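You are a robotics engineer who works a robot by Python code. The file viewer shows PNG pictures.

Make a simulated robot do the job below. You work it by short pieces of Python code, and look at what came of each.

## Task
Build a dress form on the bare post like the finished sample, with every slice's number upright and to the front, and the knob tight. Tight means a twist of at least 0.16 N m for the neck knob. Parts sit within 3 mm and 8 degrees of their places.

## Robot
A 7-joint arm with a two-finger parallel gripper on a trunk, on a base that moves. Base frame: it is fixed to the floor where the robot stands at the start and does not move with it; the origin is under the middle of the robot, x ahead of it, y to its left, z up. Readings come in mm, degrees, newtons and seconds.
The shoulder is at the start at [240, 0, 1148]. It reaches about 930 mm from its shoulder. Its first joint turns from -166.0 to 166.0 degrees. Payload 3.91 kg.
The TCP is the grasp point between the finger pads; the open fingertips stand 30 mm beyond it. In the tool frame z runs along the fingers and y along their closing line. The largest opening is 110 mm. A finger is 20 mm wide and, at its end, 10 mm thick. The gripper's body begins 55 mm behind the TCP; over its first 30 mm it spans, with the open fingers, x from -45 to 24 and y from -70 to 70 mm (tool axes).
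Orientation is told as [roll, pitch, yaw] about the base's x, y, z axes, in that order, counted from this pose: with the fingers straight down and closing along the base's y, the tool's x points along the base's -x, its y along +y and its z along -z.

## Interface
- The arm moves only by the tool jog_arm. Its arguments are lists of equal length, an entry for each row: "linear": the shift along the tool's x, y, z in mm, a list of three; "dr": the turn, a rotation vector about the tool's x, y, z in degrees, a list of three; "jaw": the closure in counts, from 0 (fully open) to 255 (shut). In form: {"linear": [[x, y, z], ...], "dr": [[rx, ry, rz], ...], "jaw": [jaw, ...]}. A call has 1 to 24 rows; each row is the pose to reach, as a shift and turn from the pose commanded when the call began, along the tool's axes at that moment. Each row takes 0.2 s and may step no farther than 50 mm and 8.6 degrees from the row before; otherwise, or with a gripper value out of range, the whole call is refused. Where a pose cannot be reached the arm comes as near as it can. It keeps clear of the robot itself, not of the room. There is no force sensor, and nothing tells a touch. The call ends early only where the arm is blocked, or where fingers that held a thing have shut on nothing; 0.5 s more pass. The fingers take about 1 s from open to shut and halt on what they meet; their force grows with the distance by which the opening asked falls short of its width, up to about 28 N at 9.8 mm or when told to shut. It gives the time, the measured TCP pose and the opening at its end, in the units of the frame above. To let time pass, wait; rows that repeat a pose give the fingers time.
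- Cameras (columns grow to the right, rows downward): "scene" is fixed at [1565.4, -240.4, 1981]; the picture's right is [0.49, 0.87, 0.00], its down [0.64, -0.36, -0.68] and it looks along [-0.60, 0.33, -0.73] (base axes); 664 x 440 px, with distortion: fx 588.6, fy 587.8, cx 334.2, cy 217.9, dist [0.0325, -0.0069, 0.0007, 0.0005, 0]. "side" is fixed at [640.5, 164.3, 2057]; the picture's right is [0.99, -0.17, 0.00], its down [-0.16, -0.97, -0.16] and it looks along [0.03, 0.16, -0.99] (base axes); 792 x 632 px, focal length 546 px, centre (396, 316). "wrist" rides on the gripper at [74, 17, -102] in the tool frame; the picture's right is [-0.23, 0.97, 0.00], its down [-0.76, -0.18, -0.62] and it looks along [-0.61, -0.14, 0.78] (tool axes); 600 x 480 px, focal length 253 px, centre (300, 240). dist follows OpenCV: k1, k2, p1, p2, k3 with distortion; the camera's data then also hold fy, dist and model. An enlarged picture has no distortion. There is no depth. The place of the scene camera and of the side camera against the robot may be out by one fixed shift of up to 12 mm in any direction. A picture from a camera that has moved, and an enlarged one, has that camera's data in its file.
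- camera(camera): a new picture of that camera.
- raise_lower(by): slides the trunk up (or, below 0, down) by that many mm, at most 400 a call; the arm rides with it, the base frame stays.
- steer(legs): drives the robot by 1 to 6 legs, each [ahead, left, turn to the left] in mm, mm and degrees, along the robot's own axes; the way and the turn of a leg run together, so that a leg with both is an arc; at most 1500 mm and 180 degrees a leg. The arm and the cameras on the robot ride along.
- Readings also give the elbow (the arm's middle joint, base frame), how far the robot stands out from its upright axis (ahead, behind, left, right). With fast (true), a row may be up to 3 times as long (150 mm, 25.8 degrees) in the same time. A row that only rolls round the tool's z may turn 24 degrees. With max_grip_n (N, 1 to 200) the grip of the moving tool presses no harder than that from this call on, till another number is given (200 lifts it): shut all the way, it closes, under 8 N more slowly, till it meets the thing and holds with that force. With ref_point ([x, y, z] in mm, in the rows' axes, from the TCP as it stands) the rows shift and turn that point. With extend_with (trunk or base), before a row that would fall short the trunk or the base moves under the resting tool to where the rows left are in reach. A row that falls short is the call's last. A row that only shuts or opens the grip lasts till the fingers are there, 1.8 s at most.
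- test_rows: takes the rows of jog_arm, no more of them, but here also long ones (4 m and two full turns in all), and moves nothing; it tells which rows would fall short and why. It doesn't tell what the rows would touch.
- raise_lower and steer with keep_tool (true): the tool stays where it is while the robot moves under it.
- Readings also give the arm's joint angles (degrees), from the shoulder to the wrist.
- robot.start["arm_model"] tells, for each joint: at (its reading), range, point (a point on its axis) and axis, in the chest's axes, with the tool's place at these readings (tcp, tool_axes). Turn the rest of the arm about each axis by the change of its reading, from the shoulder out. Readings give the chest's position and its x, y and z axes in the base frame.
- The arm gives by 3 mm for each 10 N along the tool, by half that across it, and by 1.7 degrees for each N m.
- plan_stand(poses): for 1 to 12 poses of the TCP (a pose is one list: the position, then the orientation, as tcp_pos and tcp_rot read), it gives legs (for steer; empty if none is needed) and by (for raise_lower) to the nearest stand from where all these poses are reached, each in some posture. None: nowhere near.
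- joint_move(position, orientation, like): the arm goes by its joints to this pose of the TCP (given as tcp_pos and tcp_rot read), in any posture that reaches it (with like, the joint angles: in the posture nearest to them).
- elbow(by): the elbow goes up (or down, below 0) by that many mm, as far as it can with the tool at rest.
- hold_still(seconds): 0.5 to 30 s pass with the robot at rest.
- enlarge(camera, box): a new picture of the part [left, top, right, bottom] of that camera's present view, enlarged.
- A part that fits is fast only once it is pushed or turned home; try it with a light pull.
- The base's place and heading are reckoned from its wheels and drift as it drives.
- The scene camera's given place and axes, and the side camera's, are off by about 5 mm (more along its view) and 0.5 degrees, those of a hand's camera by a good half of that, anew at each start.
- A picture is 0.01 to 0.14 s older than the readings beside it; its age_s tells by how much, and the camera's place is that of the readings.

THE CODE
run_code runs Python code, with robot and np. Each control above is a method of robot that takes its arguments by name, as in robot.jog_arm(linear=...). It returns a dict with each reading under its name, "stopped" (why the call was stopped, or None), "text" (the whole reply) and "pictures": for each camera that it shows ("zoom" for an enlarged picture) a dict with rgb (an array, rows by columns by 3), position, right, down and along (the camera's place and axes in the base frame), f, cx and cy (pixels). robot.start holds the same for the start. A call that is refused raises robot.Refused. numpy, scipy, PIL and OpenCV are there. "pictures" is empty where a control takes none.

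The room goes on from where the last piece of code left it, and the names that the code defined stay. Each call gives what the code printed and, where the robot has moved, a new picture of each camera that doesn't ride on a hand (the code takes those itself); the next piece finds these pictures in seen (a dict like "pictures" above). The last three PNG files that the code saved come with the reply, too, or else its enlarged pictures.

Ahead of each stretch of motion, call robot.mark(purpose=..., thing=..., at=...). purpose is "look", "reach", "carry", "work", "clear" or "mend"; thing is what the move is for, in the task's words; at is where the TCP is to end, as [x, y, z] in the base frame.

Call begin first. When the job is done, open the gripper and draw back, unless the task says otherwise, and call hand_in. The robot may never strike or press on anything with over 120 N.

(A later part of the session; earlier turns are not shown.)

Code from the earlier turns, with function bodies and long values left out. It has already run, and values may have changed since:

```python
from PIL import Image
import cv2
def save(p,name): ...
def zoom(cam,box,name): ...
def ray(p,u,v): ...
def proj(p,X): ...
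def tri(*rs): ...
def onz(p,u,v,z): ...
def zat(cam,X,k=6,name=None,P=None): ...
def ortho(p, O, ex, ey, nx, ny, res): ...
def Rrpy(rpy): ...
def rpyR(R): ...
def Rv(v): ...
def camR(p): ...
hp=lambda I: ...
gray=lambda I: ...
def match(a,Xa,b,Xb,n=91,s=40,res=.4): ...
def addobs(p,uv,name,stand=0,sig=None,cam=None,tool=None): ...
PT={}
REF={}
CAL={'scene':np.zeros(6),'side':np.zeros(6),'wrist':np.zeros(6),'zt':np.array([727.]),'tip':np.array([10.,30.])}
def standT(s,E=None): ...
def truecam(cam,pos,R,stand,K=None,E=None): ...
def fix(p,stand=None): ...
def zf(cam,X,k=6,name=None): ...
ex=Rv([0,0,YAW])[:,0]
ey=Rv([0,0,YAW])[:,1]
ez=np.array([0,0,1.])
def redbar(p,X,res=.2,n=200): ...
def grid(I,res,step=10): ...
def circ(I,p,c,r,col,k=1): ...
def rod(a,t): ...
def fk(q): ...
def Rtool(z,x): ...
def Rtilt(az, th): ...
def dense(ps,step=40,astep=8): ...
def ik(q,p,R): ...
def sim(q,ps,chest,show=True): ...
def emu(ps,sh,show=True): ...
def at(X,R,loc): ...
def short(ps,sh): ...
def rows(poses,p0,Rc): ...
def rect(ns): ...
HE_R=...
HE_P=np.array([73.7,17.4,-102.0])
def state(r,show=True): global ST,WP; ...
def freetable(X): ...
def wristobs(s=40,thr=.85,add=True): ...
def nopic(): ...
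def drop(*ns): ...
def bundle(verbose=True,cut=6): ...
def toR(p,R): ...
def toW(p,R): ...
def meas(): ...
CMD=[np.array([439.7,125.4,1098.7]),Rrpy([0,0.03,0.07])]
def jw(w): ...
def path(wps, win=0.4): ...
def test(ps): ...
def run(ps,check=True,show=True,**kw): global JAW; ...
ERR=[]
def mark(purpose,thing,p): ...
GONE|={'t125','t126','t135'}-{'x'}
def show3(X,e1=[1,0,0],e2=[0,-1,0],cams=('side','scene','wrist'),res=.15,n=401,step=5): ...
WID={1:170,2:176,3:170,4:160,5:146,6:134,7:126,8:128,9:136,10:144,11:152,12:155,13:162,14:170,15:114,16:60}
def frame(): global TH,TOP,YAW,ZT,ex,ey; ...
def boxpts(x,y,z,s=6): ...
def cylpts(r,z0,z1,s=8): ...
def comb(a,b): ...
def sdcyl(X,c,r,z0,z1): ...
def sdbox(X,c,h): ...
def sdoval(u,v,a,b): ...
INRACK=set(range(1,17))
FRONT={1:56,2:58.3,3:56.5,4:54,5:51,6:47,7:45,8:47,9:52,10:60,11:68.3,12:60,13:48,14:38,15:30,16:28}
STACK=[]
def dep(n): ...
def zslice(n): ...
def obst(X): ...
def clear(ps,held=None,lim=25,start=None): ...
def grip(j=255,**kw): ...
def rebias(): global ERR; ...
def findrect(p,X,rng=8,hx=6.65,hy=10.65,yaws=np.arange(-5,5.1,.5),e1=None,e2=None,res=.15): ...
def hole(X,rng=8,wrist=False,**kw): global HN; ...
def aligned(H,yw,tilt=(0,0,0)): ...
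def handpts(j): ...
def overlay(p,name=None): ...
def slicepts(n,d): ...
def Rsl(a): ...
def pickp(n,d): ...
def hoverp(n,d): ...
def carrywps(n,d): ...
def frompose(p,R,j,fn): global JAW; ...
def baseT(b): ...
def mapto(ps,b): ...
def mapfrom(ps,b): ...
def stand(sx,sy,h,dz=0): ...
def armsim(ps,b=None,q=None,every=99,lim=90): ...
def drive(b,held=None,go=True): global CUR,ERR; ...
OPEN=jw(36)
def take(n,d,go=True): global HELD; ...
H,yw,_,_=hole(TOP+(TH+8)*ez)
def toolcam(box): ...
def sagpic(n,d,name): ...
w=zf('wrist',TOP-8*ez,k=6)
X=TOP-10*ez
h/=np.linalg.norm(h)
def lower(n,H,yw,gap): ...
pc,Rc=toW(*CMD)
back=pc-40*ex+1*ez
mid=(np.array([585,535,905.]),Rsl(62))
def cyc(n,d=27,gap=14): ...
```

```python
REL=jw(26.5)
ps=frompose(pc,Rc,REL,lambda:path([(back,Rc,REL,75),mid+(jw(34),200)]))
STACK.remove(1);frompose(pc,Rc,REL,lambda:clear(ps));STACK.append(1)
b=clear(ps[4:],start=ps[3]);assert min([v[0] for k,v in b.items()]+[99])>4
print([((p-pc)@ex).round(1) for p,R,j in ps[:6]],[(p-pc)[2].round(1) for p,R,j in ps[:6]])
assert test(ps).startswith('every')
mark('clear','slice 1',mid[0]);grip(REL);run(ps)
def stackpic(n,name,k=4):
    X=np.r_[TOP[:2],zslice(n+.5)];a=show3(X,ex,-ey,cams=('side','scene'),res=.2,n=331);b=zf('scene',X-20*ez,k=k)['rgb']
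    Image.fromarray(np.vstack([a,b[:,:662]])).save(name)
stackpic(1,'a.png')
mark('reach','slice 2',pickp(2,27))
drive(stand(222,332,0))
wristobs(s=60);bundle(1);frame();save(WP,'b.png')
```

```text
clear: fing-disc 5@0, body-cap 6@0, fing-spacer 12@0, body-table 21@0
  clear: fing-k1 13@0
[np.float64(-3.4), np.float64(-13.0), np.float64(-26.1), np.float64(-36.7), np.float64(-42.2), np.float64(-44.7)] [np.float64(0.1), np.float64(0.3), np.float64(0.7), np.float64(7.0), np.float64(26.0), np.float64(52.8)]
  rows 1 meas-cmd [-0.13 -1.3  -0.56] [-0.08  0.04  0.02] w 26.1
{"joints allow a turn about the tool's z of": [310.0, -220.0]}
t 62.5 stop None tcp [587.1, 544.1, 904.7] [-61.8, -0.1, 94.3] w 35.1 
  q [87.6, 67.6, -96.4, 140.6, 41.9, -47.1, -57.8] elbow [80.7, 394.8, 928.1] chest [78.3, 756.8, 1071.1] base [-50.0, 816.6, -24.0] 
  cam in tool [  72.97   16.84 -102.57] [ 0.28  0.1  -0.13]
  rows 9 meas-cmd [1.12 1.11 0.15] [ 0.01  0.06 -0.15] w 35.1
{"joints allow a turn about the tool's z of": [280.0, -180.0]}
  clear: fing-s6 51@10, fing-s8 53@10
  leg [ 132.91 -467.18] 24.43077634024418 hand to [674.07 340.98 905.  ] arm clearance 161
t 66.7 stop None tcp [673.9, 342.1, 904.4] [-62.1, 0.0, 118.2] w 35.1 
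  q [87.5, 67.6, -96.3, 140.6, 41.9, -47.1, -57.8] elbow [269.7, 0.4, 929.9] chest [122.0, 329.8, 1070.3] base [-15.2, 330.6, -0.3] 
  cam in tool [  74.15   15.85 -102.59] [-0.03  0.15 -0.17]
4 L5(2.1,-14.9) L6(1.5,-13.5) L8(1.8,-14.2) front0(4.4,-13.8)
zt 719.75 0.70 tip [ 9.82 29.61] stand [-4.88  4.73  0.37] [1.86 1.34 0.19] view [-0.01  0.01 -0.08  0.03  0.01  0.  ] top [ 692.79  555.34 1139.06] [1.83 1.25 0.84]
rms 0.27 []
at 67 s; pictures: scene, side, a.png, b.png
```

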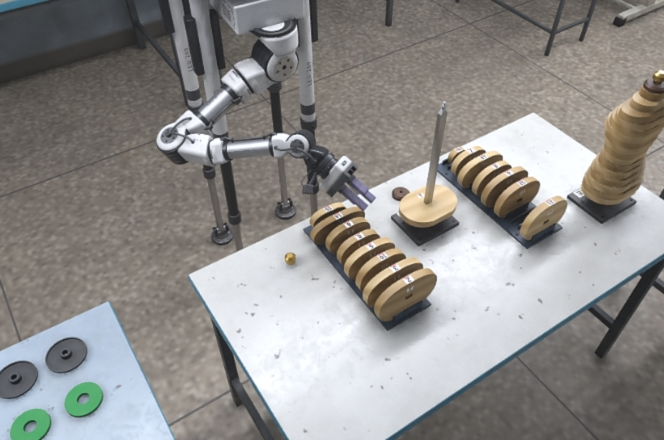

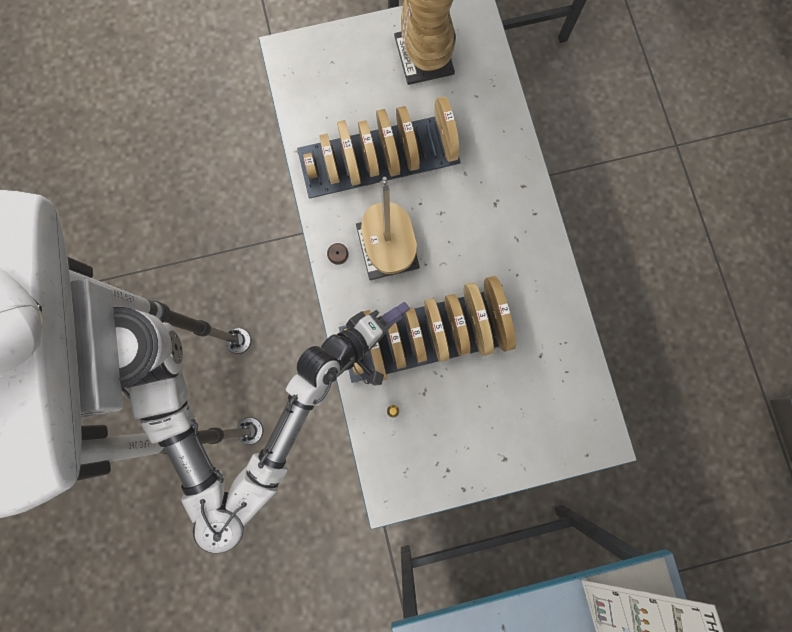

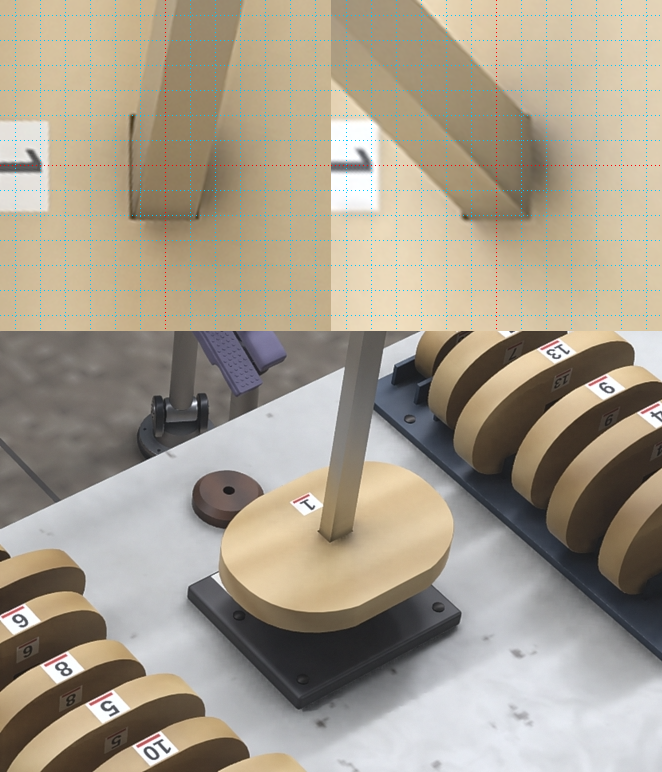

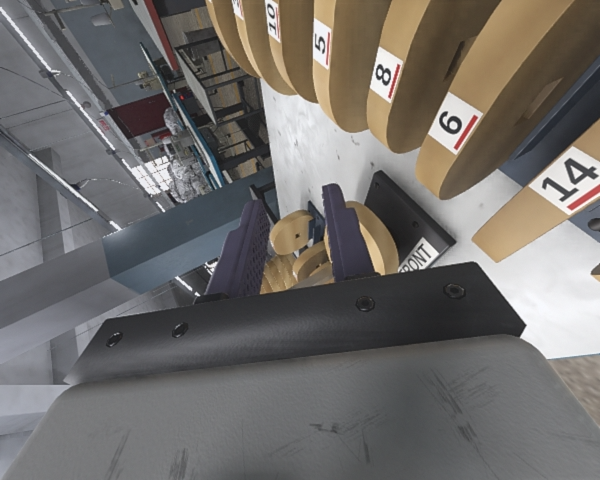

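```python
def labcheck(n):
    a,uv=REF['L%d'%n];A=fix(a);X=PT['L%d'%n];Xa=onz(A,*uv,X[2]);best=(0,None)
    for c in ('side','scene'):
        mx,Y=match(A,Xa+7*ex,zf(c,X),X+7*ex,n=45,s=25)
        if mx>best[0]: best=(mx,Y-X-7*ex)
    print('  label',n,round(best[0],2),best[1]);return best[0]>.85 and np.linalg.norm(best[1])<1.5
def reach(n,d,via=(),go=True):
    pk=pickp(n,d);last=via[-1][0] if via else toW(*CMD)[0];h=(last-pk)*[1,1,0];h*=min(1,22/np.linalg.norm(h))
    nb=max([PT['L%d'%m][2] for m in INRACK if np.linalg.norm((PT['L%d'%m]-pk)[:2])<75])-PT['L%d'%n][2]
    ps=path(list(via)+[(pk+h+(d+42+nb)*ez,Rsl(3),OPEN,230),(pk+(d+16+nb)*ez,Rsl(0),OPEN,160),(pk,Rsl(0),OPEN,100)])
    b=clear(ps);armsim(ps);assert min([v[0] for k,v in b.items()]+[99])>4
    if go: mark('reach','slice %d'%n,pk);run(ps)
    return ps
def centred(n,d):
    GONE.add('L%d'%n);o=wristobs(s=20)
    if o: bundle(1);frame()
    e=toW(*meas())[0]-pickp(n,d);print('  off grip: %.1f %.1f %.1f'%(e@ex,e@ey,e[2]));return abs(e@ex)<2.5 and abs(e@ey)<5 and abs(e[2])<3
assert labcheck(2)
reach(2,27);assert centred(2,27)
print(test([x+(255,) for x in cyc(2)[2:]]))
take(2,27)
H,yw,gp,sc=hole(TOP+(TH+8)*ez)
Image.fromarray(show3(H,ex,-ey,cams=('side','scene'))).save('a.png')
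```

```text
label 2 0.98 [0.04 0.01 0.  ]
  clear: fing-s2 7@10, fing-s3 12@11
  arm {} d 313..698 qmin [ 21.  69. -95.  42.  43. -93. -73.] qmax [ 86.  92. -83. 140.  88. -49. -51.] maxstep 16.0
t 69.7 stop None tcp [922.5, 323.2, 856.0] [0.0, -0.1, 93.6] w 35.1 
  q [19.9, 87.3, -85.0, 39.7, 84.6, -91.2, -74.3] elbow [573.2, 235.3, 1059.2] chest [122.3, 329.5, 1070.4] base [-15.1, 330.4, -0.3] 
  cam in tool [  73.13   16.44 -103.73] [ 0.   -0.07 -0.09]
  rows 13 meas-cmd [ 0.38 -0.67  0.88] [0.13 0.01 0.03] w 35.1
{"joints allow a turn about the tool's z of": [240.0, -90.0]}
6 t5(-0.3,-1.1) t116(-0.0,-0.1) t117(-0.1,-0.3) L3(-1.4,-0.4) L10(-1.6,-0.4) front0(-1.1,0.6)
zt 720.16 0.62 tip [ 9.81 29.41] stand [-4.52  5.08  0.47] [1.72 1.21 0.16] view [ 0.36  0.16 -0.61 -0.06  0.07  0.02] top [ 692.59  555.1  1139.3 ] [1.82 1.22 0.82]
rms 0.27 []
  off grip: 1.2 0.2 0.5
every row is in reach
  clear: held-rack-1 -14@0, held-table 13@0, held-stud 14@15, fing-s3 19@0, fing-stud 24@15
  arm {} d 301..697 qmin [  21.   88.  -85.   42.   27. -106.  -73.] qmax [ 52. 114. -68. 142.  86. -80.  13.] maxstep 15.0
  rows 1 meas-cmd [ 0.55  0.19 -0.83] [0.09 0.27 0.11] w 20.8
{"joints allow a turn about the tool's z of": [240.0, -90.0]}
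t 74.3 stop None tcp [638.8, 545.6, 1158.7] [-89.7, 0.0, 93.4] w 20.8 
  q [30.6, 111.0, -78.5, 140.9, 25.2, -106.8, 9.8] elbow [527.5, 188.4, 1207.0] chest [122.2, 329.7, 1069.5] base [-15.1, 330.4, -0.3] 
  cam in tool [  74.59   16.74 -103.42] [-0.06  0.19 -0.16]
  rows 18 meas-cmd [ 1.44 -1.16  1.19] [-0.1   0.32 -0.21] w 20.8
{"joints allow a turn about the tool's z of": [350.0, -190.0]}
  hole rel post (0.75 -2.33 29.2) gap 0.05 yaw -0.5 -0.5 score 0.78 0.97
at 74 s; pictures: scene, side, a.png
```

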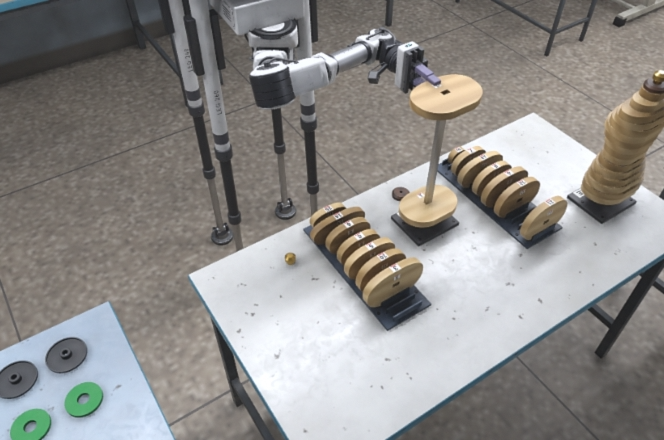

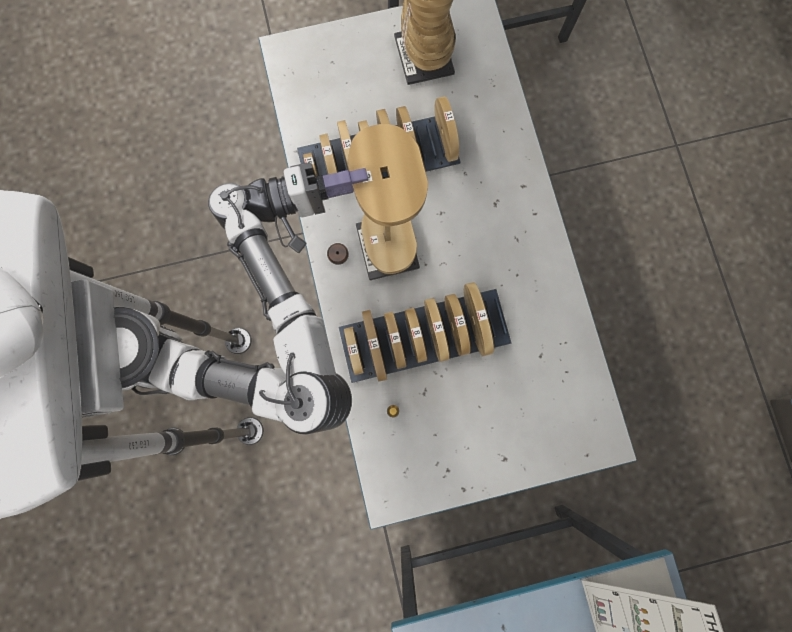

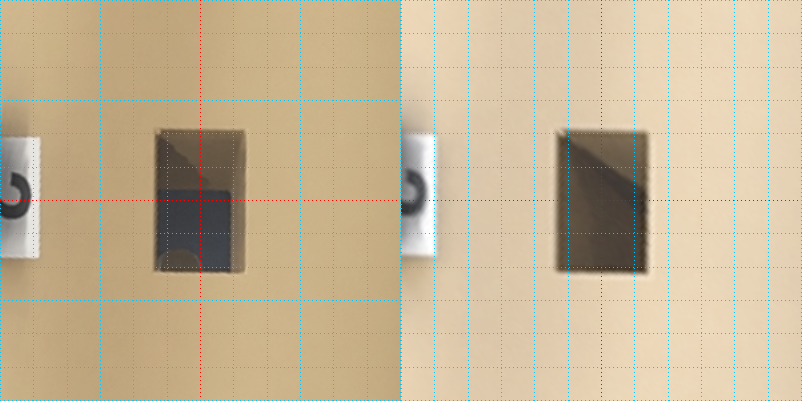

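```python
lower(2,H,yw,14.5)
save(WP,'a.png')
def leave(n,d,via,nxt=None,go=True):
    # open a little, slip the fingers out and flow on
    pc,Rc=toW(*CMD);back=pc-(d+13)*ex+.5*ez;wp=[(back,Rc,REL,75)]+list(via)
    if nxt: ps=frompose(pc,Rc,REL,lambda:reachpath(*nxt,wp))
    else: ps=frompose(pc,Rc,REL,lambda:path(wp))
    k=next(i for i,x in enumerate(ps) if (pc-x[0])@ex>d+3)
    b0=clear(ps[:k+1],start=(pc,Rc,REL));STACK.append(n);b=clear(ps[k+1:],start=ps[k]);armsim(ps);t=test(ps);print('  out at',k,(ps[k][0]-pc)@np.stack([ex,ey,ez],1),len(ps),t)
    ok=min([v[0] for v in b0.values()]+[99])>0 and min([v[0] for v in b.values()]+[99])>3 and t.startswith('every')
    if not(go and ok): STACK.remove(n);assert ok;return ps
    mark('clear','slice %d'%n,ps[k][0] if nxt else ps[-1][0]);grip(REL)
    if nxt:
        run(path([(pc-(d+8)*ex+.5*ez,Rc,REL,80)],win=.2),check=False,show=False)
        reach(*nxt,via)
    else: run(ps,check=False)
def reachpath(n,d,via):
    pk=pickp(n,d);last=via[-1][0] if via else toW(*CMD)[0];h=(last-pk)*[1,1,0];h*=min(1,22/np.linalg.norm(h))
    nb=max([PT['L%d'%m][2] for m in INRACK if np.linalg.norm((PT['L%d'%m]-pk)[:2])<75])-PT['L%d'%n][2]
    return path(list(via)+[(pk+h+(d+42+nb)*ez,Rsl(3),OPEN,230),(pk+(d+16+nb)*ez,Rsl(0),OPEN,160),(pk,Rsl(0),OPEN,100)])
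via=[(np.array([592,543,865.]),Rsl(55),jw(30),200),(np.array([625,455,905.]),Rsl(28),jw(33),230)]
leave(2,27,via,(3,25),go=False);labcheck(3)
```

```text
clear: fing-k1 4@15
  arm {'table': (74, 15), 's15': (87, 15)} d 291..378 qmin [  17.   83. -131.  128.  -21. -115.   10.] qmax [  30.  111.  -79.  144.   25. -107.   29.] maxstep 7.0
t 77.8 stop None tcp [637.5, 547.6, 827.4] [-89.9, -0.3, 94.0] w 20.8 
  q [20.9, 78.4, -128.6, 127.7, -25.9, -111.6, 23.0] elbow [557.6, 228.4, 974.5] chest [122.3, 329.7, 1069.8] base [-15.1, 330.4, -0.3] 
  cam in tool [  73.9    16.39 -102.67] [-0.04  0.21 -0.25]
  rows 16 meas-cmd [ 1.37 -0.53  0.08] [ 0.17  0.13 -0.12] w 20.8
{"joints allow a turn about the tool's z of": [190.0, -200.0]}
  clear: fing-k1 1@0, fing-disc 24@0
  clear: fing-s3 7@14, fing-s10 12@15, fing-k2 14@0, fing-k1 17@0
  arm {'table': (77, 0), 's15': (75, 2)} d 295..647 qmin [  20.   68. -130.   64.  -32. -115.  -64.] qmax [  46.   80.  -69.  143.   73. -100.   23.] maxstep 13.0
  out at 3 [-37.98  -0.7    4.25] 21 every row is in reach
  label 3 0.96 [0.1  0.06 0.  ]
at 78 s; pictures: scene, side, a.png
```

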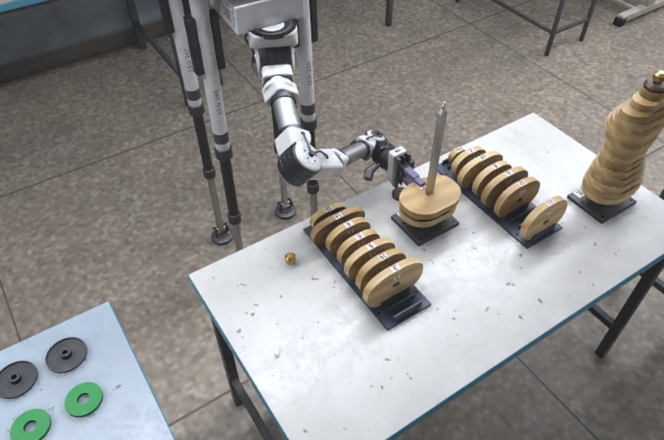

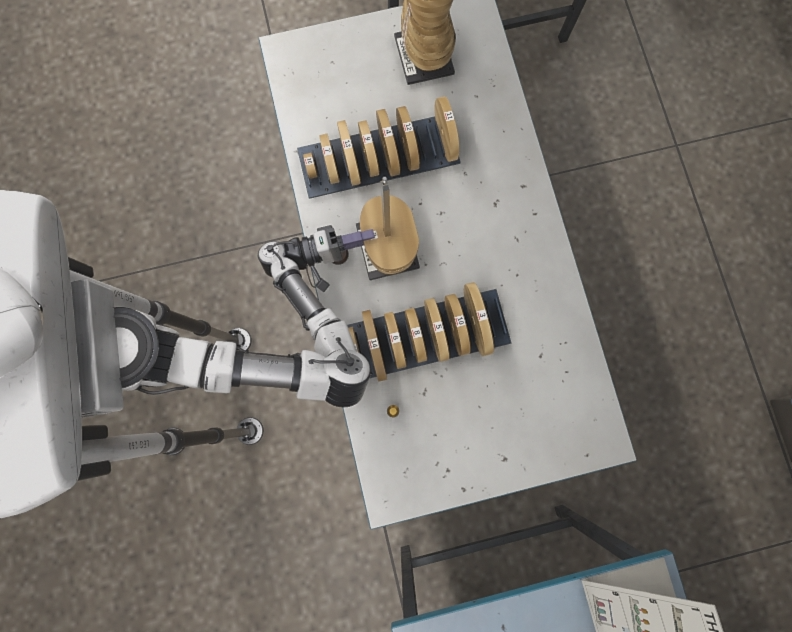

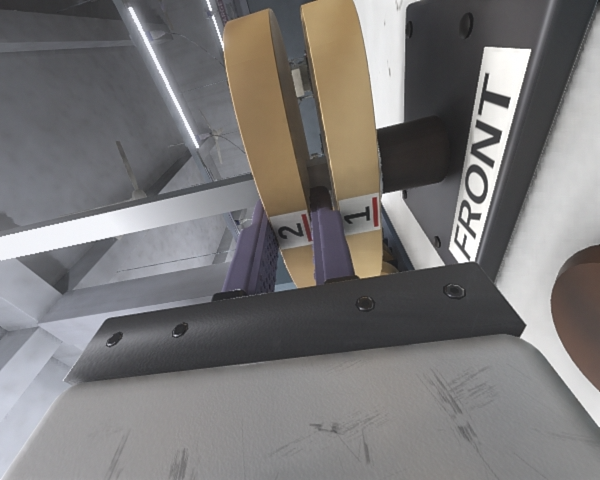

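```python
def barz(n,w=None):
    X=np.r_[TOP[:2],zslice(n)-7.1]-FRONT[n]*ex;w=zf('wrist',X,k=2.5);res=.15;I=ortho(w,X,-ey,-ez,161,121,res).astype(float)
    red=(I[...,0]-I[...,1])/(I[...,0]+1)-0.6*np.clip((I[...,1]-I[...,2])/(I[...,0]+1),0,1);ii,jj=np.nonzero((red>.3)&(I[...,0]>45))
    return None if len(ii)<150 else -(ii.mean()-60)*res
def seated(n,name='b.png'):
    z=[barz(m) for m in (n,n-1)];print('  seated: label heights off by',z)
    X=np.r_[TOP[:2],zslice(n-.5)]-FRONT[n]*ex;Image.fromarray(ortho(zf('wrist',X,k=1.5),X+20*-ey,-ey,-ez,400,300,.3)).save(name)
    return z[0] is not None and abs(z[0])<3 and (z[1] is None or abs(z[0]-z[1])<1.3)
def leave(n,d,via,nxt=None,go=True,dip=None):
    pc,Rc=toW(*CMD);back=pc-(d+7)*ex+.3*ez
    wp=[(back,Rc,REL,70)] if dip is None else [(pc-dip[0]*ex,Rc,REL,50),(pc-(dip[0]+2)*ex-dip[1]*ez,Rc,REL,25),(back-dip[1]*ez,Rc,REL,50)]
    p1=frompose(pc,Rc,REL,lambda:path(wp,win=.2));e=p1[-1]
    ps=frompose(*e,lambda:reachpath(*nxt,via) if nxt else path(via)) if (nxt or via) else []
    b0=clear(p1,start=(pc,Rc,REL));STACK.append(n);b=clear(ps,start=e);armsim(p1+ps);t=test(p1+ps);print('  ',len(ps),t)
    ok=min([v[0] for v in b0.values()]+[99])>0 and min([v[0] for v in b.values()]+[99])>3 and t.startswith('every')
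    if not(go and ok): STACK.remove(n);assert ok;return p1+ps
    mark('clear','slice %d'%n,e[0] if nxt or not via else ps[-1][0]);grip(REL);run(p1,check=False,show=False)
    assert seated(n)
    if nxt: assert labcheck(nxt[0]);mark('reach','slice %d'%nxt[0],ps[-1][0])
    if ps: run(ps)
via=[(np.array([594,543,865.]),Rsl(55),jw(30),200),(np.array([625,455,905.]),Rsl(28),jw(33),230)]
leave(2,27,via,(3,25))
assert centred(3,25)
print(test([x+(255,) for x in cyc(3,25)[2:]]))
take(3,25)
H,yw,gp,sc=hole(TOP+(TH+8)*ez)
Image.fromarray(show3(H,ex,-ey,cams=('side','scene'))).save('a.png')
```

```text
clear: fing-k1 1@0, fing-disc 24@0
  clear: fing-s3 7@16, fing-k2 8@0, fing-k1 11@0, fing-s10 12@17
  arm {'table': (78, 0), 's15': (74, 3)} d 296..647 qmin [  21.   67. -129.   64.  -33. -115.  -64.] qmax [  46.   80.  -69.  143.   72. -100.   23.] maxstep 13.0
   19 every row is in reach
  rows 1 meas-cmd [ 1.21  0.39 -0.07] [ 0.01  0.34 -0.06] w 27.0
{"joints allow a turn about the tool's z of": [190.0, -200.0]}
  rows 4 meas-cmd [ 0.63 -0.57  0.54] [ 0.18  0.13 -0.14] w 25.9
{"joints allow a turn about the tool's z of": [190.0, -190.0]}
  seated: label heights off by [np.float64(-0.05795454545454497), np.float64(-0.01900175131348547)]
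  label 3 0.96 [0.1  0.06 0.  ]
t 83.9 stop None tcp [872.7, 320.0, 850.1] [-0.3, -0.3, 93.6] w 34.8 
  q [31.4, 80.7, -77.5, 63.4, 76.2, -96.6, -63.8] elbow [544.1, 170.5, 1024.2] chest [123.4, 329.1, 1070.7] base [-15.1, 330.4, -0.3] 
  cam in tool [  73.27   17.53 -103.68] [-0.14  0.06 -0.15]
  rows 19 meas-cmd [ 0.72 -0.02  1.62] [ 0.29 -0.21  0.16] w 34.8
{"joints allow a turn about the tool's z of": [240.0, -110.0]}
7 t115(-0.8,0.1) t116(-0.7,0.2) t117(-0.6,0.2) t118(-0.1,0.7) L5(-0.8,0.1) L8(-0.8,0.1) L10(-0.7,0.3)
zt 720.19 0.61 tip [ 9.82 29.39] stand [-4.18  5.07  0.43] [1.69 1.16 0.15] view [ 0.29 -0.14 -0.15  0.03 -0.01 -0.05] top [ 692.64  555.09 1139.31] [1.82 1.22 0.81]
rms 0.30 []
  off grip: 0.9 -0.2 1.5
every row is in reach
  clear: held-rack-1 -14@0, held-table 13@0, held-stud 13@13, fing-s10 19@0, fing-stud 24@15
  arm {} d 300..647 qmin [  29.   81.  -77.   64.   19. -110.  -63.] qmax [ 48. 103. -63. 142.  78. -91.   3.] maxstep 11.0
  rows 1 meas-cmd [0.5  0.07 1.7 ] [ 0.27 -0.14  0.16] w 20.9
{"joints allow a turn about the tool's z of": [240.0, -110.0]}
t 88.9 stop None tcp [637.4, 544.1, 1157.5] [-90.0, -0.1, 93.4] w 20.7 
  q [29.1, 102.9, -76.6, 141.2, 19.1, -109.5, 2.1] elbow [544.1, 186.3, 1161.0] chest [123.6, 329.1, 1069.8] base [-15.1, 330.4, -0.3] 
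  cam in tool [  74.55   16.27 -101.3 ] [-0.06  0.07 -0.15]
  rows 18 meas-cmd [ 1.11 -2.51  0.21] [ 0.02  0.03 -0.19] w 20.7
{"joints allow a turn about the tool's z of": [350.0, -190.0]}
  hole rel post (3.23 -2.86 28.4) gap 0.07 yaw -0.5 -0.5 score 0.82 0.84
at 89 s; pictures: scene, side, b.png, a.png
```

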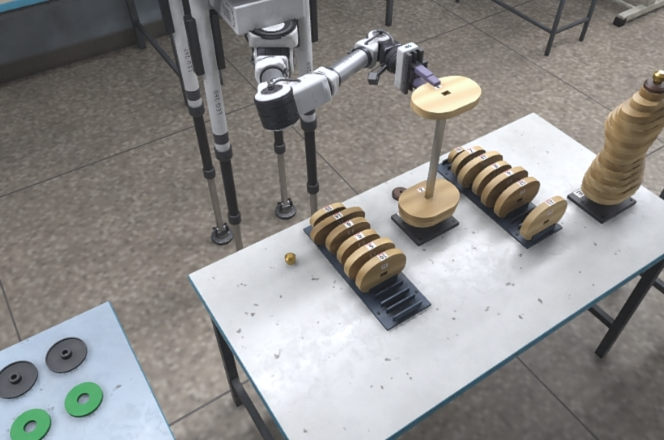

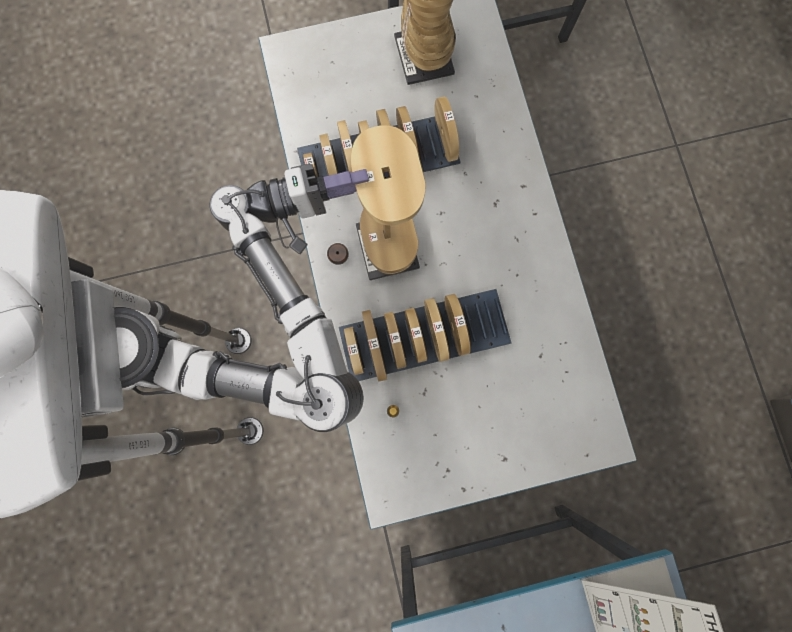

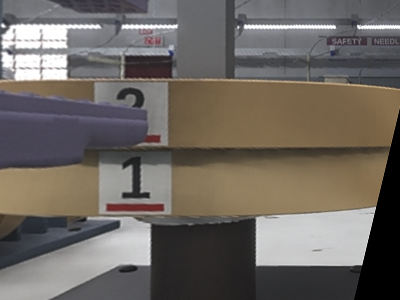

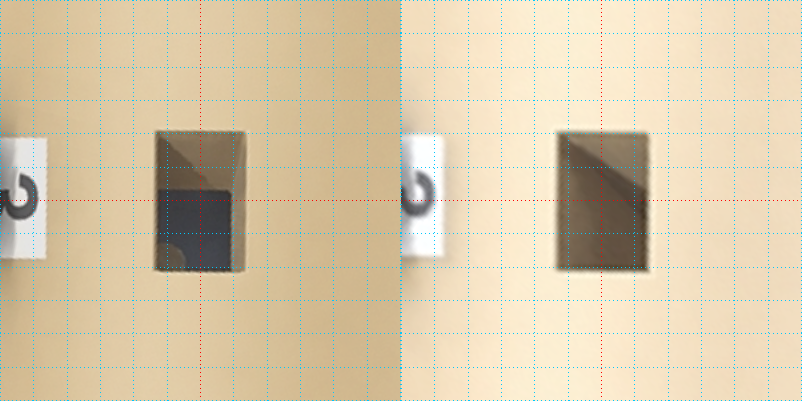

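```python
def lower(n,H,yw,gap):
    fz,R=aligned(H,yw);p=fz(TOP[2]);em=np.mean([e[0] for e in ERR],0);lo=np.r_[p[:2]+.6*(ERR[-1][0]-em)[:2]*min(1,(TOP[2]-zslice(n))/250),zslice(n)+gap-em[2]]
    wp=[(fz(TOP[2]+TH),R,255,40)]
    if lo[2]<fz(TOP[2]-15)[2]-40: wp+=[(fz(TOP[2]-15),R,255,70),(lo+15*ez,R,255,170)]
    ps=path(wp+[(lo,R,255,50)])
    b=clear(ps);armsim(ps);assert min([v[0] for k,v in b.items()]+[99])>.5
    run(ps)
lower(3,H,yw,14.5)
DG={4:25,5:25,6:23,7:24,8:27,9:27,10:27,11:27,12:22,13:22,14:21,15:16,16:14}
pc,Rc=toW(*CMD);back=pc-32*ex;mid=(np.array([596,548,885.]),Rsl(62))
for b in (stand(137,490,0,0),stand(137,490,0,55),stand(137,490,-15,55)):
    m2=mapfrom([mid],b)[0];print(b,m2[0])
    for ns in ((4,5),(6,7),(9,10)):
        seq=[]
        for n in ns: seq+=cyc(n,DG[n])+[(np.array([600,548,zslice(n)+45]),Rsl(45))]
        print(ns,test([x+(0,) for x in [(back,Rc),mid]+mapto(seq,b)])[:150])
        q=ik(ST['joint angles'],mid[0]-ST['chest position'],mid[1])[0];armsim(dense([m2]+seq),b,q)
nopic()
```

```text
clear: fing-k2 4@14, fing-k1 21@14
  arm {} d 289..363 qmin [  19.   84. -128.  131.  -21. -115.    2.] qmax [  29.  103.  -77.  144.   19. -110.   26.] maxstep 6.0
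t 92.1 stop None tcp [635.4, 547.4, 847.6] [-90.1, 0.0, 93.7] w 20.7 
  q [26.0, 73.5, -124.0, 130.3, -30.9, -109.0, 13.7] elbow [539.3, 204.3, 953.6] chest [123.6, 328.9, 1070.6] base [-15.0, 330.4, -0.3] 
  cam in tool [  73.83   15.52 -102.71] [-0.02  0.09 -0.15]
  rows 15 meas-cmd [1.63 0.26 0.  ] [-0.07 -0.1  -0.4 ] w 20.7
{"joints allow a turn about the tool's z of": [200.0, -200.0]}
[np.float64(-103.0), np.float64(490.0), 0, 0] [511.76 706.43 885.  ]
(4, 5) every row is in reach
  arm {'post': (67, 13), 'stud': (74, 13)} d 289..674 qmin [  -4.   51. -122.   54.  -42. -109.  -80.] qmax [ 81.  86. -56. 144.  76. -58.  -5.] maxstep 20.0
(6, 7) every row is in reach
  arm {} d 282..562 qmin [  11.   59. -116.   89.  -34. -111.  -69.] qmax [ 75.  91. -59. 145.  83. -64.  -4.] maxstep 14.0
(9, 10) would fall short: row 19, 20 (row 19: joint 4 at its end (1 is at the shoulder); short by 8.0 mm and 0.0 degrees; another posture of the arm reaches t
  arm {'post': (77, 7), 'stud': (81, 41)} d 259..702 qmin [   2.   52. -103.   39.  -22. -111.  -90.] qmax [ 73.  87. -54. 147.  70. -67.  -4.] maxstep 22.0
[np.float64(-103.0), np.float64(490.0), 0, 55] [511.76 706.43 940.  ]
(4, 5) every row is in reach
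  arm {'post': (66, 13), 'stud': (72, 13)} d 296..678 qmin [  -3.   52. -129.   52.  -51. -108.  -80.] qmax [ 81.  85. -65. 143.  80. -57.   0.] maxstep 20.0
(6, 7) every row is in reach
  arm {} d 287..569 qmin [  11.   55. -123.   88.  -44. -109.  -69.] qmax [ 78.  85. -67. 144.  81. -59.  -4.] maxstep 14.0
(9, 10) every row is in reach
  arm {'post': (78, 41), 'stud': (81, 41)} d 270..706 qmin [   3.   52. -114.   36.  -33. -109.  -90.] qmax [ 79.  84. -64. 147.  74. -63.  -4.] maxstep 22.0
[np.float64(-94.8221983093764), np.float64(552.116570824605), -15, 55] [555.01 602.06 940.  ]
(4, 5) every row is in reach
  arm {'post': (66, 6), 'stud': (73, 13)} d 296..678 qmin [ -18.   51. -129.   52.  -51. -110.  -80.] qmax [ 67.  84. -64. 143.  79. -56.  -1.] maxstep 20.0
(6, 7) every row is in reach
  arm {} d 297..569 qmin [  -4.   53. -123.   88.  -44. -110.  -70.] qmax [ 64.  84. -66. 143.  80. -58.  -6.] maxstep 14.0
(9, 10) every row is in reach
  arm {'post': (78, 41), 'stud': (81, 41)} d 270..706 qmin [ -12.   50. -114.   36.  -33. -111.  -91.] qmax [ 64.  84. -63. 147.  72. -62.  -4.] maxstep 22.0
at 92 s; pictures: scene, side, a.png
```

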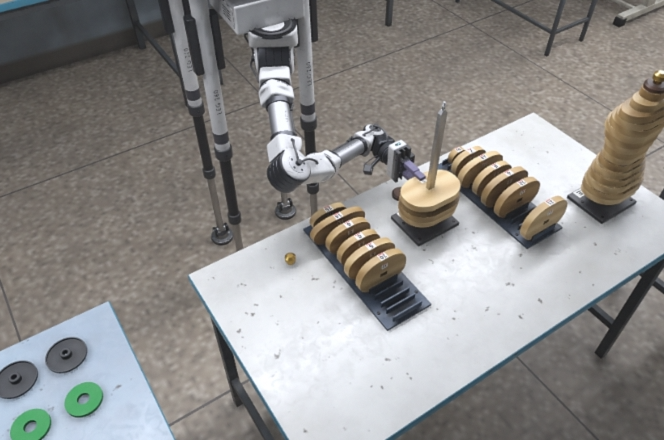

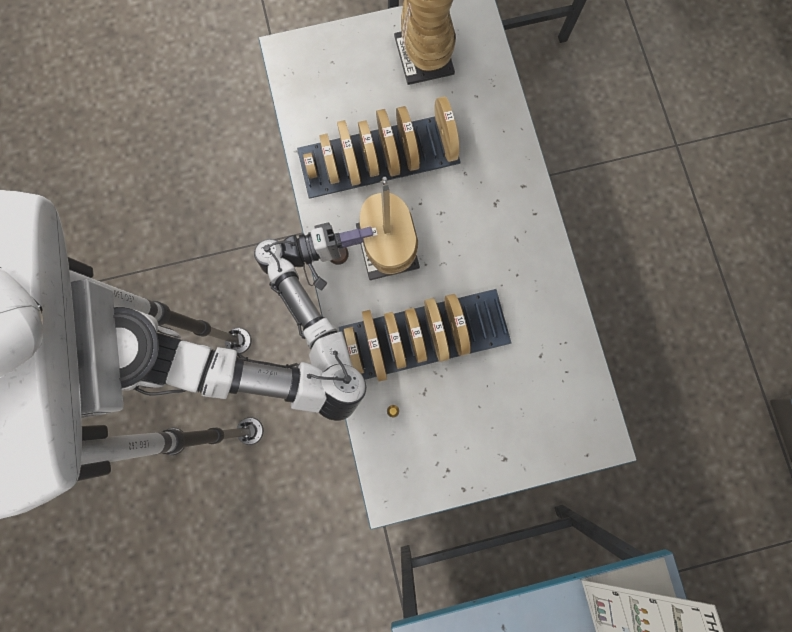

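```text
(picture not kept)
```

```python
def trunk(by):
    r=robot.raise_lower(by=by);CMD[0]=CMD[0]+[0,0,by];state(r);m=meas();print('  meas-cmd',m[0]-CMD[0]);assert not r['stopped']
leave(3,25,[(np.array([598,552,868.]),Rsl(65),jw(30),200)])
mark('reach','slice 4',pickp(4,DG[4]))
trunk(55);drive(stand(134,482,-15))
wristobs(s=60);bundle(1);frame();save(WP,'a.png')
x,y,h=ST['robot x, y, heading'];pn,Rn=toW([x,y,0],Rv([0,0,h]));print('shoulder',pn+Rn@[240,0,0])
```

```text
clear: fing-k2 1@0, fing-k1 22@0
  clear: fing-k2 9@0, fing-k3 10@0, fing-k1 25@0
  arm {'s15': (79, 0)} d 305..361 qmin [  25.   68. -127.  131.  -34. -114.    2.] qmax [  30.   73. -107.  141.   -3. -110.   14.] maxstep 8.0
   6 every row is in reach
  rows 1 meas-cmd [ 0.29  0.53 -1.2 ] [-0.16  0.07 -0.1 ] w 27.3
{"joints allow a turn about the tool's z of": [200.0, -200.0]}
  rows 4 meas-cmd [-0.2   0.69  1.98] [-0.03 -0.03  0.07] w 26.7
{"joints allow a turn about the tool's z of": [200.0, -180.0]}
  seated: label heights off by [np.float64(1.0316901408450707), np.float64(1.1292383292383292)]
t 95.8 stop None tcp [604.0, 546.8, 868.4] [-65.0, -0.1, 93.4] w 29.5 
  q [34.4, 53.4, -103.2, 140.9, -12.8, -107.8, -14.5] elbow [478.0, 194.2, 847.7] chest [122.0, 328.7, 1069.5] base [-15.1, 330.4, -0.3] 
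  cam in tool [  73.07   16.19 -102.47] [-0.04 -0.05 -0.26]
  rows 6 meas-cmd [ 1.05 -0.44  0.96] [-0.01  0.02 -0.08] w 29.5
{"joints allow a turn about the tool's z of": [230.0, -230.0]}
t 97.1 stop None tcp [603.9, 546.4, 921.7] [-65.1, -0.1, 93.4] w 29.5 
  q [34.5, 53.1, -103.3, 140.8, -13.2, -107.7, -14.8] elbow [471.3, 194.3, 901.9] chest [122.3, 329.5, 1125.9] base [-15.0, 330.4, -0.3] 
  cam in tool [  71.72   14.92 -103.69] [-0.09 -0.11 -0.23]
  meas-cmd [ 0.6  -0.16  0.09]
  clear: fing-k3 50@0, fing-post 55@0, fing-stud 57@0
  leg [-106.89  202.47] -15.133348764795882 hand to [554.98 597.4  923.  ] arm clearance 105
t 99.5 stop None tcp [559.5, 602.0, 924.4] [-65.2, 0.0, 78.9] w 29.5 
  q [34.6, 53.1, -103.4, 141.0, -13.2, -107.8, -14.8] elbow [346.9, 296.1, 902.7] chest [39.0, 515.9, 1125.7] base [-96.3, 547.8, -15.2] 
  cam in tool [  72.82   17.82 -101.98] [-0.09  0.2  -0.09]
3 cap(0.5,7.3) front1(0.3,7.7) front2(0.1,7.6)
zt 720.13 0.59 tip [ 9.81 29.41] stand [-5.37 -2.88  0.1 ] [1.94 1.48 0.24] view [-0.01 -0.01  0.17  0.   -0.01 -0.  ] top [ 692.73  555.1  1139.26] [1.81 1.21 0.8 ]
rms 0.30 []
shoulder [129.88 481.     0.  ]
at 100 s; pictures: scene, side, b.png, a.png
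```

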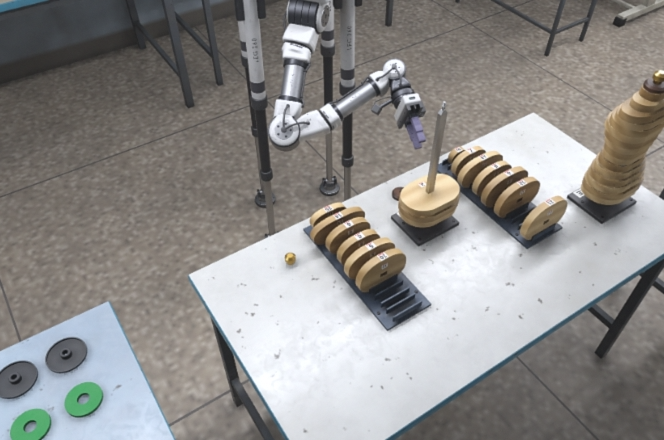

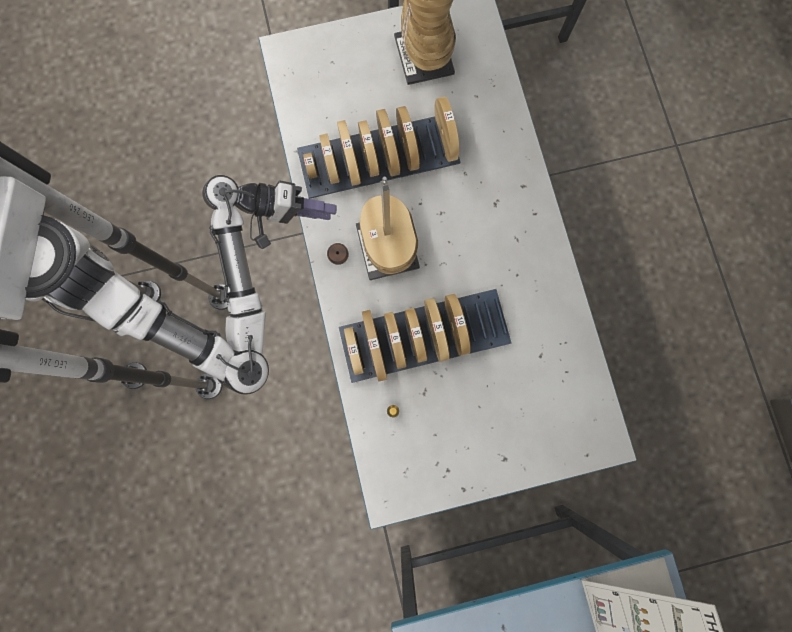

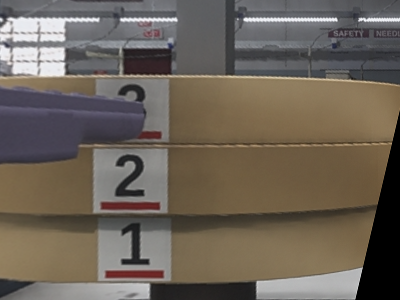

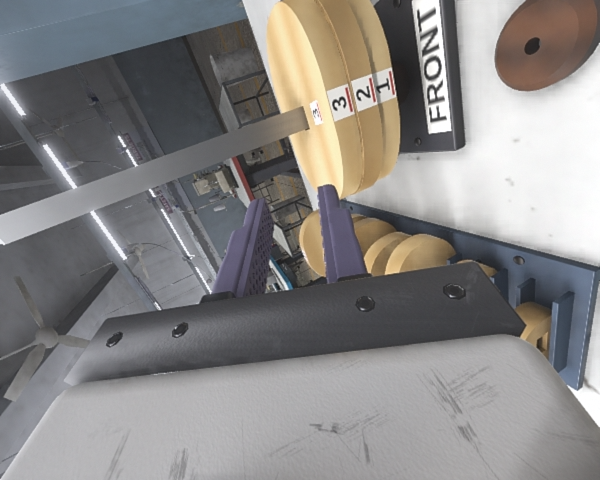

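```python
def fetch(n):
    global H,yw
    d=DG[n];assert centred(n,d)
    t=test([x+(255,) for x in cyc(n,d)[2:-1]]);print(t);assert t.startswith('every')
    take(n,d)
    H,yw,gp,sc=hole(TOP+(TH+8)*ez)
    Image.fromarray(show3(H,ex,-ey,cams=('side','scene'),n=251)).save('a.png')
    assert gp<.4 and sc>.4 and abs(yw)<3 and np.linalg.norm((H-TOP)[:2])<6.5 and abs(H[2]-TOP[2]-TH-8)<3.5
assert labcheck(4)
reach(4,DG[4],[(np.array([610,720,920.]),Rsl(35),jw(34),230)])
fetch(4)
```

```text
label 4 0.96 [-0.04  0.04  0.  ]
  clear: fing-s4 7@11, fing-s12 7@13, fing-s9 12@12
  arm {'post': (81, 9), 'stud': (88, 9)} d 313..688 qmin [ -24.   50. -101.   47.  -11. -109.  -48.] qmax [ 32.  71. -53. 140.  51. -99. -16.] maxstep 15.0
t 102.8 stop None tcp [742.4, 800.9, 842.6] [-0.2, -0.4, 94.0] w 35.3 
  q [-22.7, 68.3, -54.2, 48.6, 49.9, -99.0, -48.3] elbow [474.5, 562.1, 1011.1] chest [39.1, 516.1, 1125.6] base [-96.4, 548.2, -15.2] 
  cam in tool [  72.88   16.62 -102.07] [ 0.07  0.12 -0.24]
  rows 14 meas-cmd [0.94 0.1  0.34] [ 0.35 -0.21  0.24] w 35.3
{"joints allow a turn about the tool's z of": [230.0, -120.0]}
4 L9(0.4,0.4) L11(-1.2,0.7) L12(-0.5,0.5) L13(0.9,0.3)
zt 719.97 0.53 tip [ 9.81 29.39] stand [-5.78 -3.3  -0.  ] [1.78 1.36 0.17] view [-0.13 -0.31  0.71  0.    0.01 -0.01] top [ 692.84  555.3  1139.22] [1.8  1.2  0.79]
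rms 0.30 []
  off grip: 1.0 -0.8 0.5
every row is in reach
  clear: held-rack1 -14@0, held-stud 7@13, held-table 13@0, fing-s12 16@0, held-s12 18@4, fing-s9 19@0, fing-stud 24@16, held-post 24@12
  arm {'post': (79, 5), 'stud': (86, 5)} d 307..688 qmin [ -24.   60.  -71.   47.    1. -108.  -48.] qmax [ 38.  73. -53. 141.  51. -79. -33.] maxstep 12.0
  rows 1 meas-cmd [0.84 0.13 0.27] [ 0.33 -0.21  0.24] w 20.6
{"joints allow a turn about the tool's z of": [230.0, -120.0]}
t 107.4 stop None tcp [639.9, 553.4, 1155.3] [-90.0, -0.3, 94.2] w 20.6 
  q [39.6, 62.4, -71.8, 141.1, 2.4, -78.5, -32.8] elbow [351.6, 247.2, 963.7] chest [39.9, 514.9, 1124.8] base [-96.4, 548.2, -15.2] 
  cam in tool [  73.65   15.61 -101.46] [-0.12  0.23 -0.16]
  rows 18 meas-cmd [ 0.3  -1.16 -1.6 ] [0.22 0.08 0.1 ] w 20.6
{"joints allow a turn about the tool's z of": [260.0, -200.0]}
  hole rel post (2.35 0.25 27.0) gap 0.14 yaw 0.0 0.0 score 0.76 0.88
at 107 s; pictures: scene, side, a.png
```

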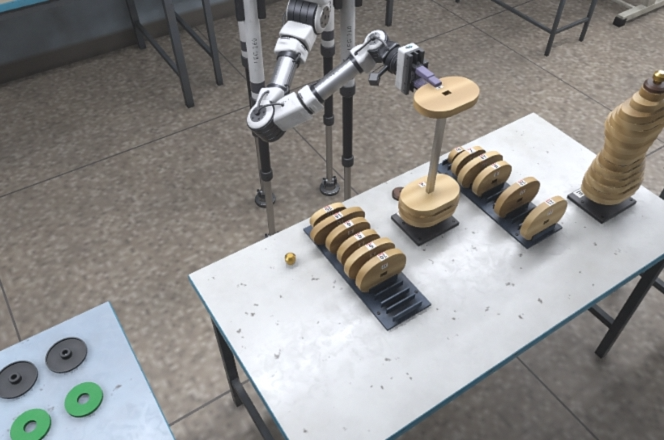

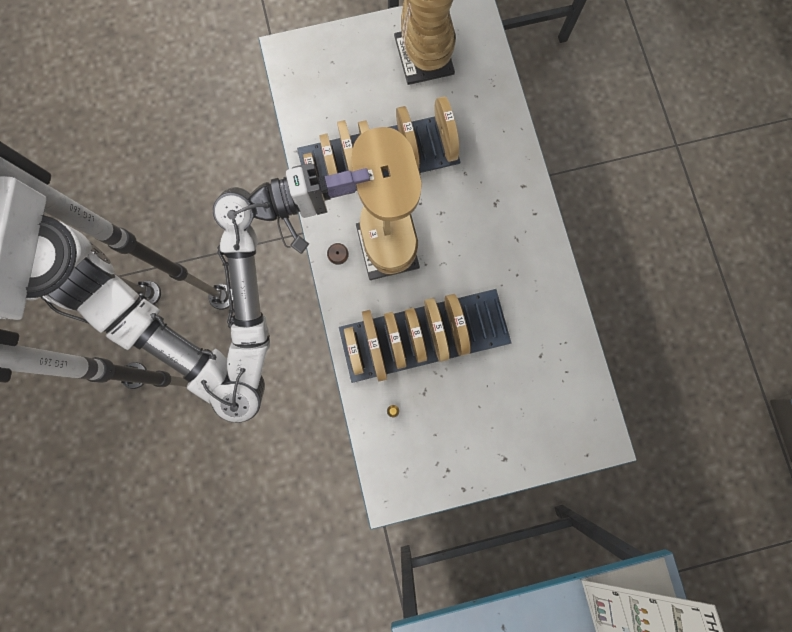

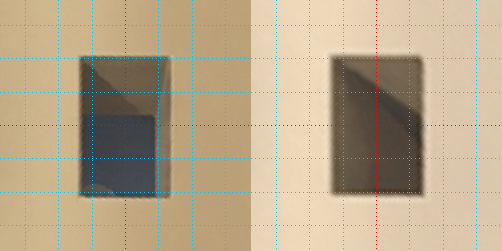

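```python
def carrywps(n,d):
    pk,hv=pickp(n,d),hoverp(n,d)-BIAS;s=np.sign((pk-TOP)@ey)
    nb=[dep(m) for m in INRACK if m!=n and np.linalg.norm((PT['L%d'%m]-pk)[:2])<125]
    lift=max(nb+[45])
    v3=hv+s*(WID[n]/2+16)*ey+16*ez+ex*max(0,(pk-hv)@ex)*.22
    return [(pk+28*ez,Rsl(0),255,100),(pk+lift*ez,Rsl(6),255,210),(v3,Rsl(79),255,235),(hv+s*14*ey+9*ez,Rsl(90),255,200),(hv,Rsl(90),255,80)]
BIAS=1.5*ex
def rel(u,v,z): return np.r_[(TOP+u*ex+v*ey)[:2],z]
def vias(n,m):
    pk=pickp(m,DG[m]);s=np.sign((pk-TOP)@ey);z0=zslice(n)+14;z1=pk[2]+75;u=-max(FRONT[k] for k in range(max(1,n-3),n+1))-40
    return [(rel(u,s*28,z0+max(8,(z1-z0)*.4)),Rsl(60),jw(30),200),(rel(min(u+15,((pk-TOP)@ex+u)/2),s*135,z0+(z1-z0)*.7+8),Rsl(28),jw(34),230)]
def step(n):
    lower(n,H,yw,14.5);leave(n,DG[n],vias(n,n+1),(n+1,DG[n+1]));fetch(n+1)
step(4)
```

```text
clear: fing-k3 5@13, fing-k2 21@13
  arm {} d 303..396 qmin [  39.   40. -121.  125.  -47.  -79.  -33.] qmax [ 68.  62. -72. 142.   2. -48. -13.] maxstep 6.0
t 110.6 stop None tcp [637.9, 552.2, 869.4] [-90.0, -0.3, 94.2] w 20.4 
  q [68.1, 41.4, -120.7, 125.0, -46.7, -47.7, -11.8] elbow [196.5, 266.1, 843.8] chest [39.9, 515.1, 1125.3] base [-96.3, 548.2, -15.2] 
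  cam in tool [  72.15   16.92 -101.55] [-0.18  0.02 -0.17]
  rows 14 meas-cmd [ 0.66 -0.59 -0.35] [0.21 0.11 0.21] w 20.4
{"joints allow a turn about the tool's z of": [220.0, -220.0]}
  clear: fing-k3 2@0, fing-k2 20@0
  clear: fing-s10 6@16, fing-s5 7@15, fing-k3 9@0, fing-k4 10@0, fing-s8 11@15, fing-k2 23@0
  arm {} d 324..665 qmin [  28.   41. -127.   57.  -50.  -94.  -80.] qmax [ 72.  81. -79. 138.  77. -49. -11.] maxstep 16.0
   17 every row is in reach
  rows 1 meas-cmd [ 1.14 -1.31 -0.9 ] [ 0.23  0.24 -0.29] w 27.1
{"joints allow a turn about the tool's z of": [220.0, -220.0]}
  rows 4 meas-cmd [-0.09  0.79  0.01] [ 0.23  0.11 -0.32] w 26.2
{"joints allow a turn about the tool's z of": [210.0, -220.0]}
  seated: label heights off by [np.float64(-0.046345514950166235), np.float64(-0.15128865979381415)]
  label 5 0.97 [0.03 0.07 0.  ]
t 116.3 stop None tcp [775.0, 324.2, 831.6] [0.2, -0.1, 93.8] w 36.4 
  q [27.8, 77.4, -82.6, 56.9, 75.7, -89.3, -80.5] elbow [417.6, 275.5, 1050.3] chest [39.1, 514.9, 1124.4] base [-96.4, 548.2, -15.2] 
  cam in tool [  73.43   16.18 -103.97] [ 0.07 -0.04 -0.11]
  rows 17 meas-cmd [ 0.92  1.16 -0.86] [ 0.11  0.17 -0.13] w 36.4
{"joints allow a turn about the tool's z of": [260.0, -90.0]}
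6 t115(0.7,0.0) t116(0.8,-0.2) t117(0.8,-0.3) L6(-1.1,0.3) L8(-0.8,0.2) L10(0.0,0.2)
zt 720.04 0.50 tip [ 9.81 29.42] stand [-5.47 -3.16  0.06] [1.65 1.21 0.15] view [ 0.06  0.15 -0.71 -0.    0.01  0.04] top [ 692.83  555.33 1139.28] [1.8  1.17 0.78]
rms 0.29 []
  off grip: 1.5 1.3 -0.9
every row is in reach
  clear: held-rack-1 -14@0, held-stud 12@13, held-table 13@0, fing-s10 14@0, held-s10 18@4, fing-s8 19@0, fing-stud 23@16
  arm {} d 308..664 qmin [ 28.  72. -82.  58.   3. -93. -80.] qmax [ 52.  84. -68. 141.  78. -71. -23.] maxstep 10.0
  rows 1 meas-cmd [-0.05  1.06 -1.31] [-0.    0.36 -0.11] w 20.9
{"joints allow a turn about the tool's z of": [260.0, -90.0]}
t 121.4 stop None tcp [641.1, 552.2, 1158.0] [-89.8, -0.3, 94.1] w 20.9 
  q [41.8, 69.6, -74.9, 141.0, 4.0, -78.2, -25.5] elbow [350.7, 221.9, 1006.5] chest [39.2, 514.8, 1123.9] base [-96.4, 548.2, -15.2] 
  cam in tool [  73.08   15.97 -101.92] [-0.01  0.11 -0.12]
  rows 18 meas-cmd [ 0.31 -2.05  0.93] [0.22 0.22 0.12] w 20.9
{"joints allow a turn about the tool's z of": [260.0, -200.0]}
  hole rel post (-1.92 -3.25 29.0) gap 0.06 yaw 0.0 0.0 score 0.81 0.93
at 121 s; pictures: scene, side, b.png, a.png
```

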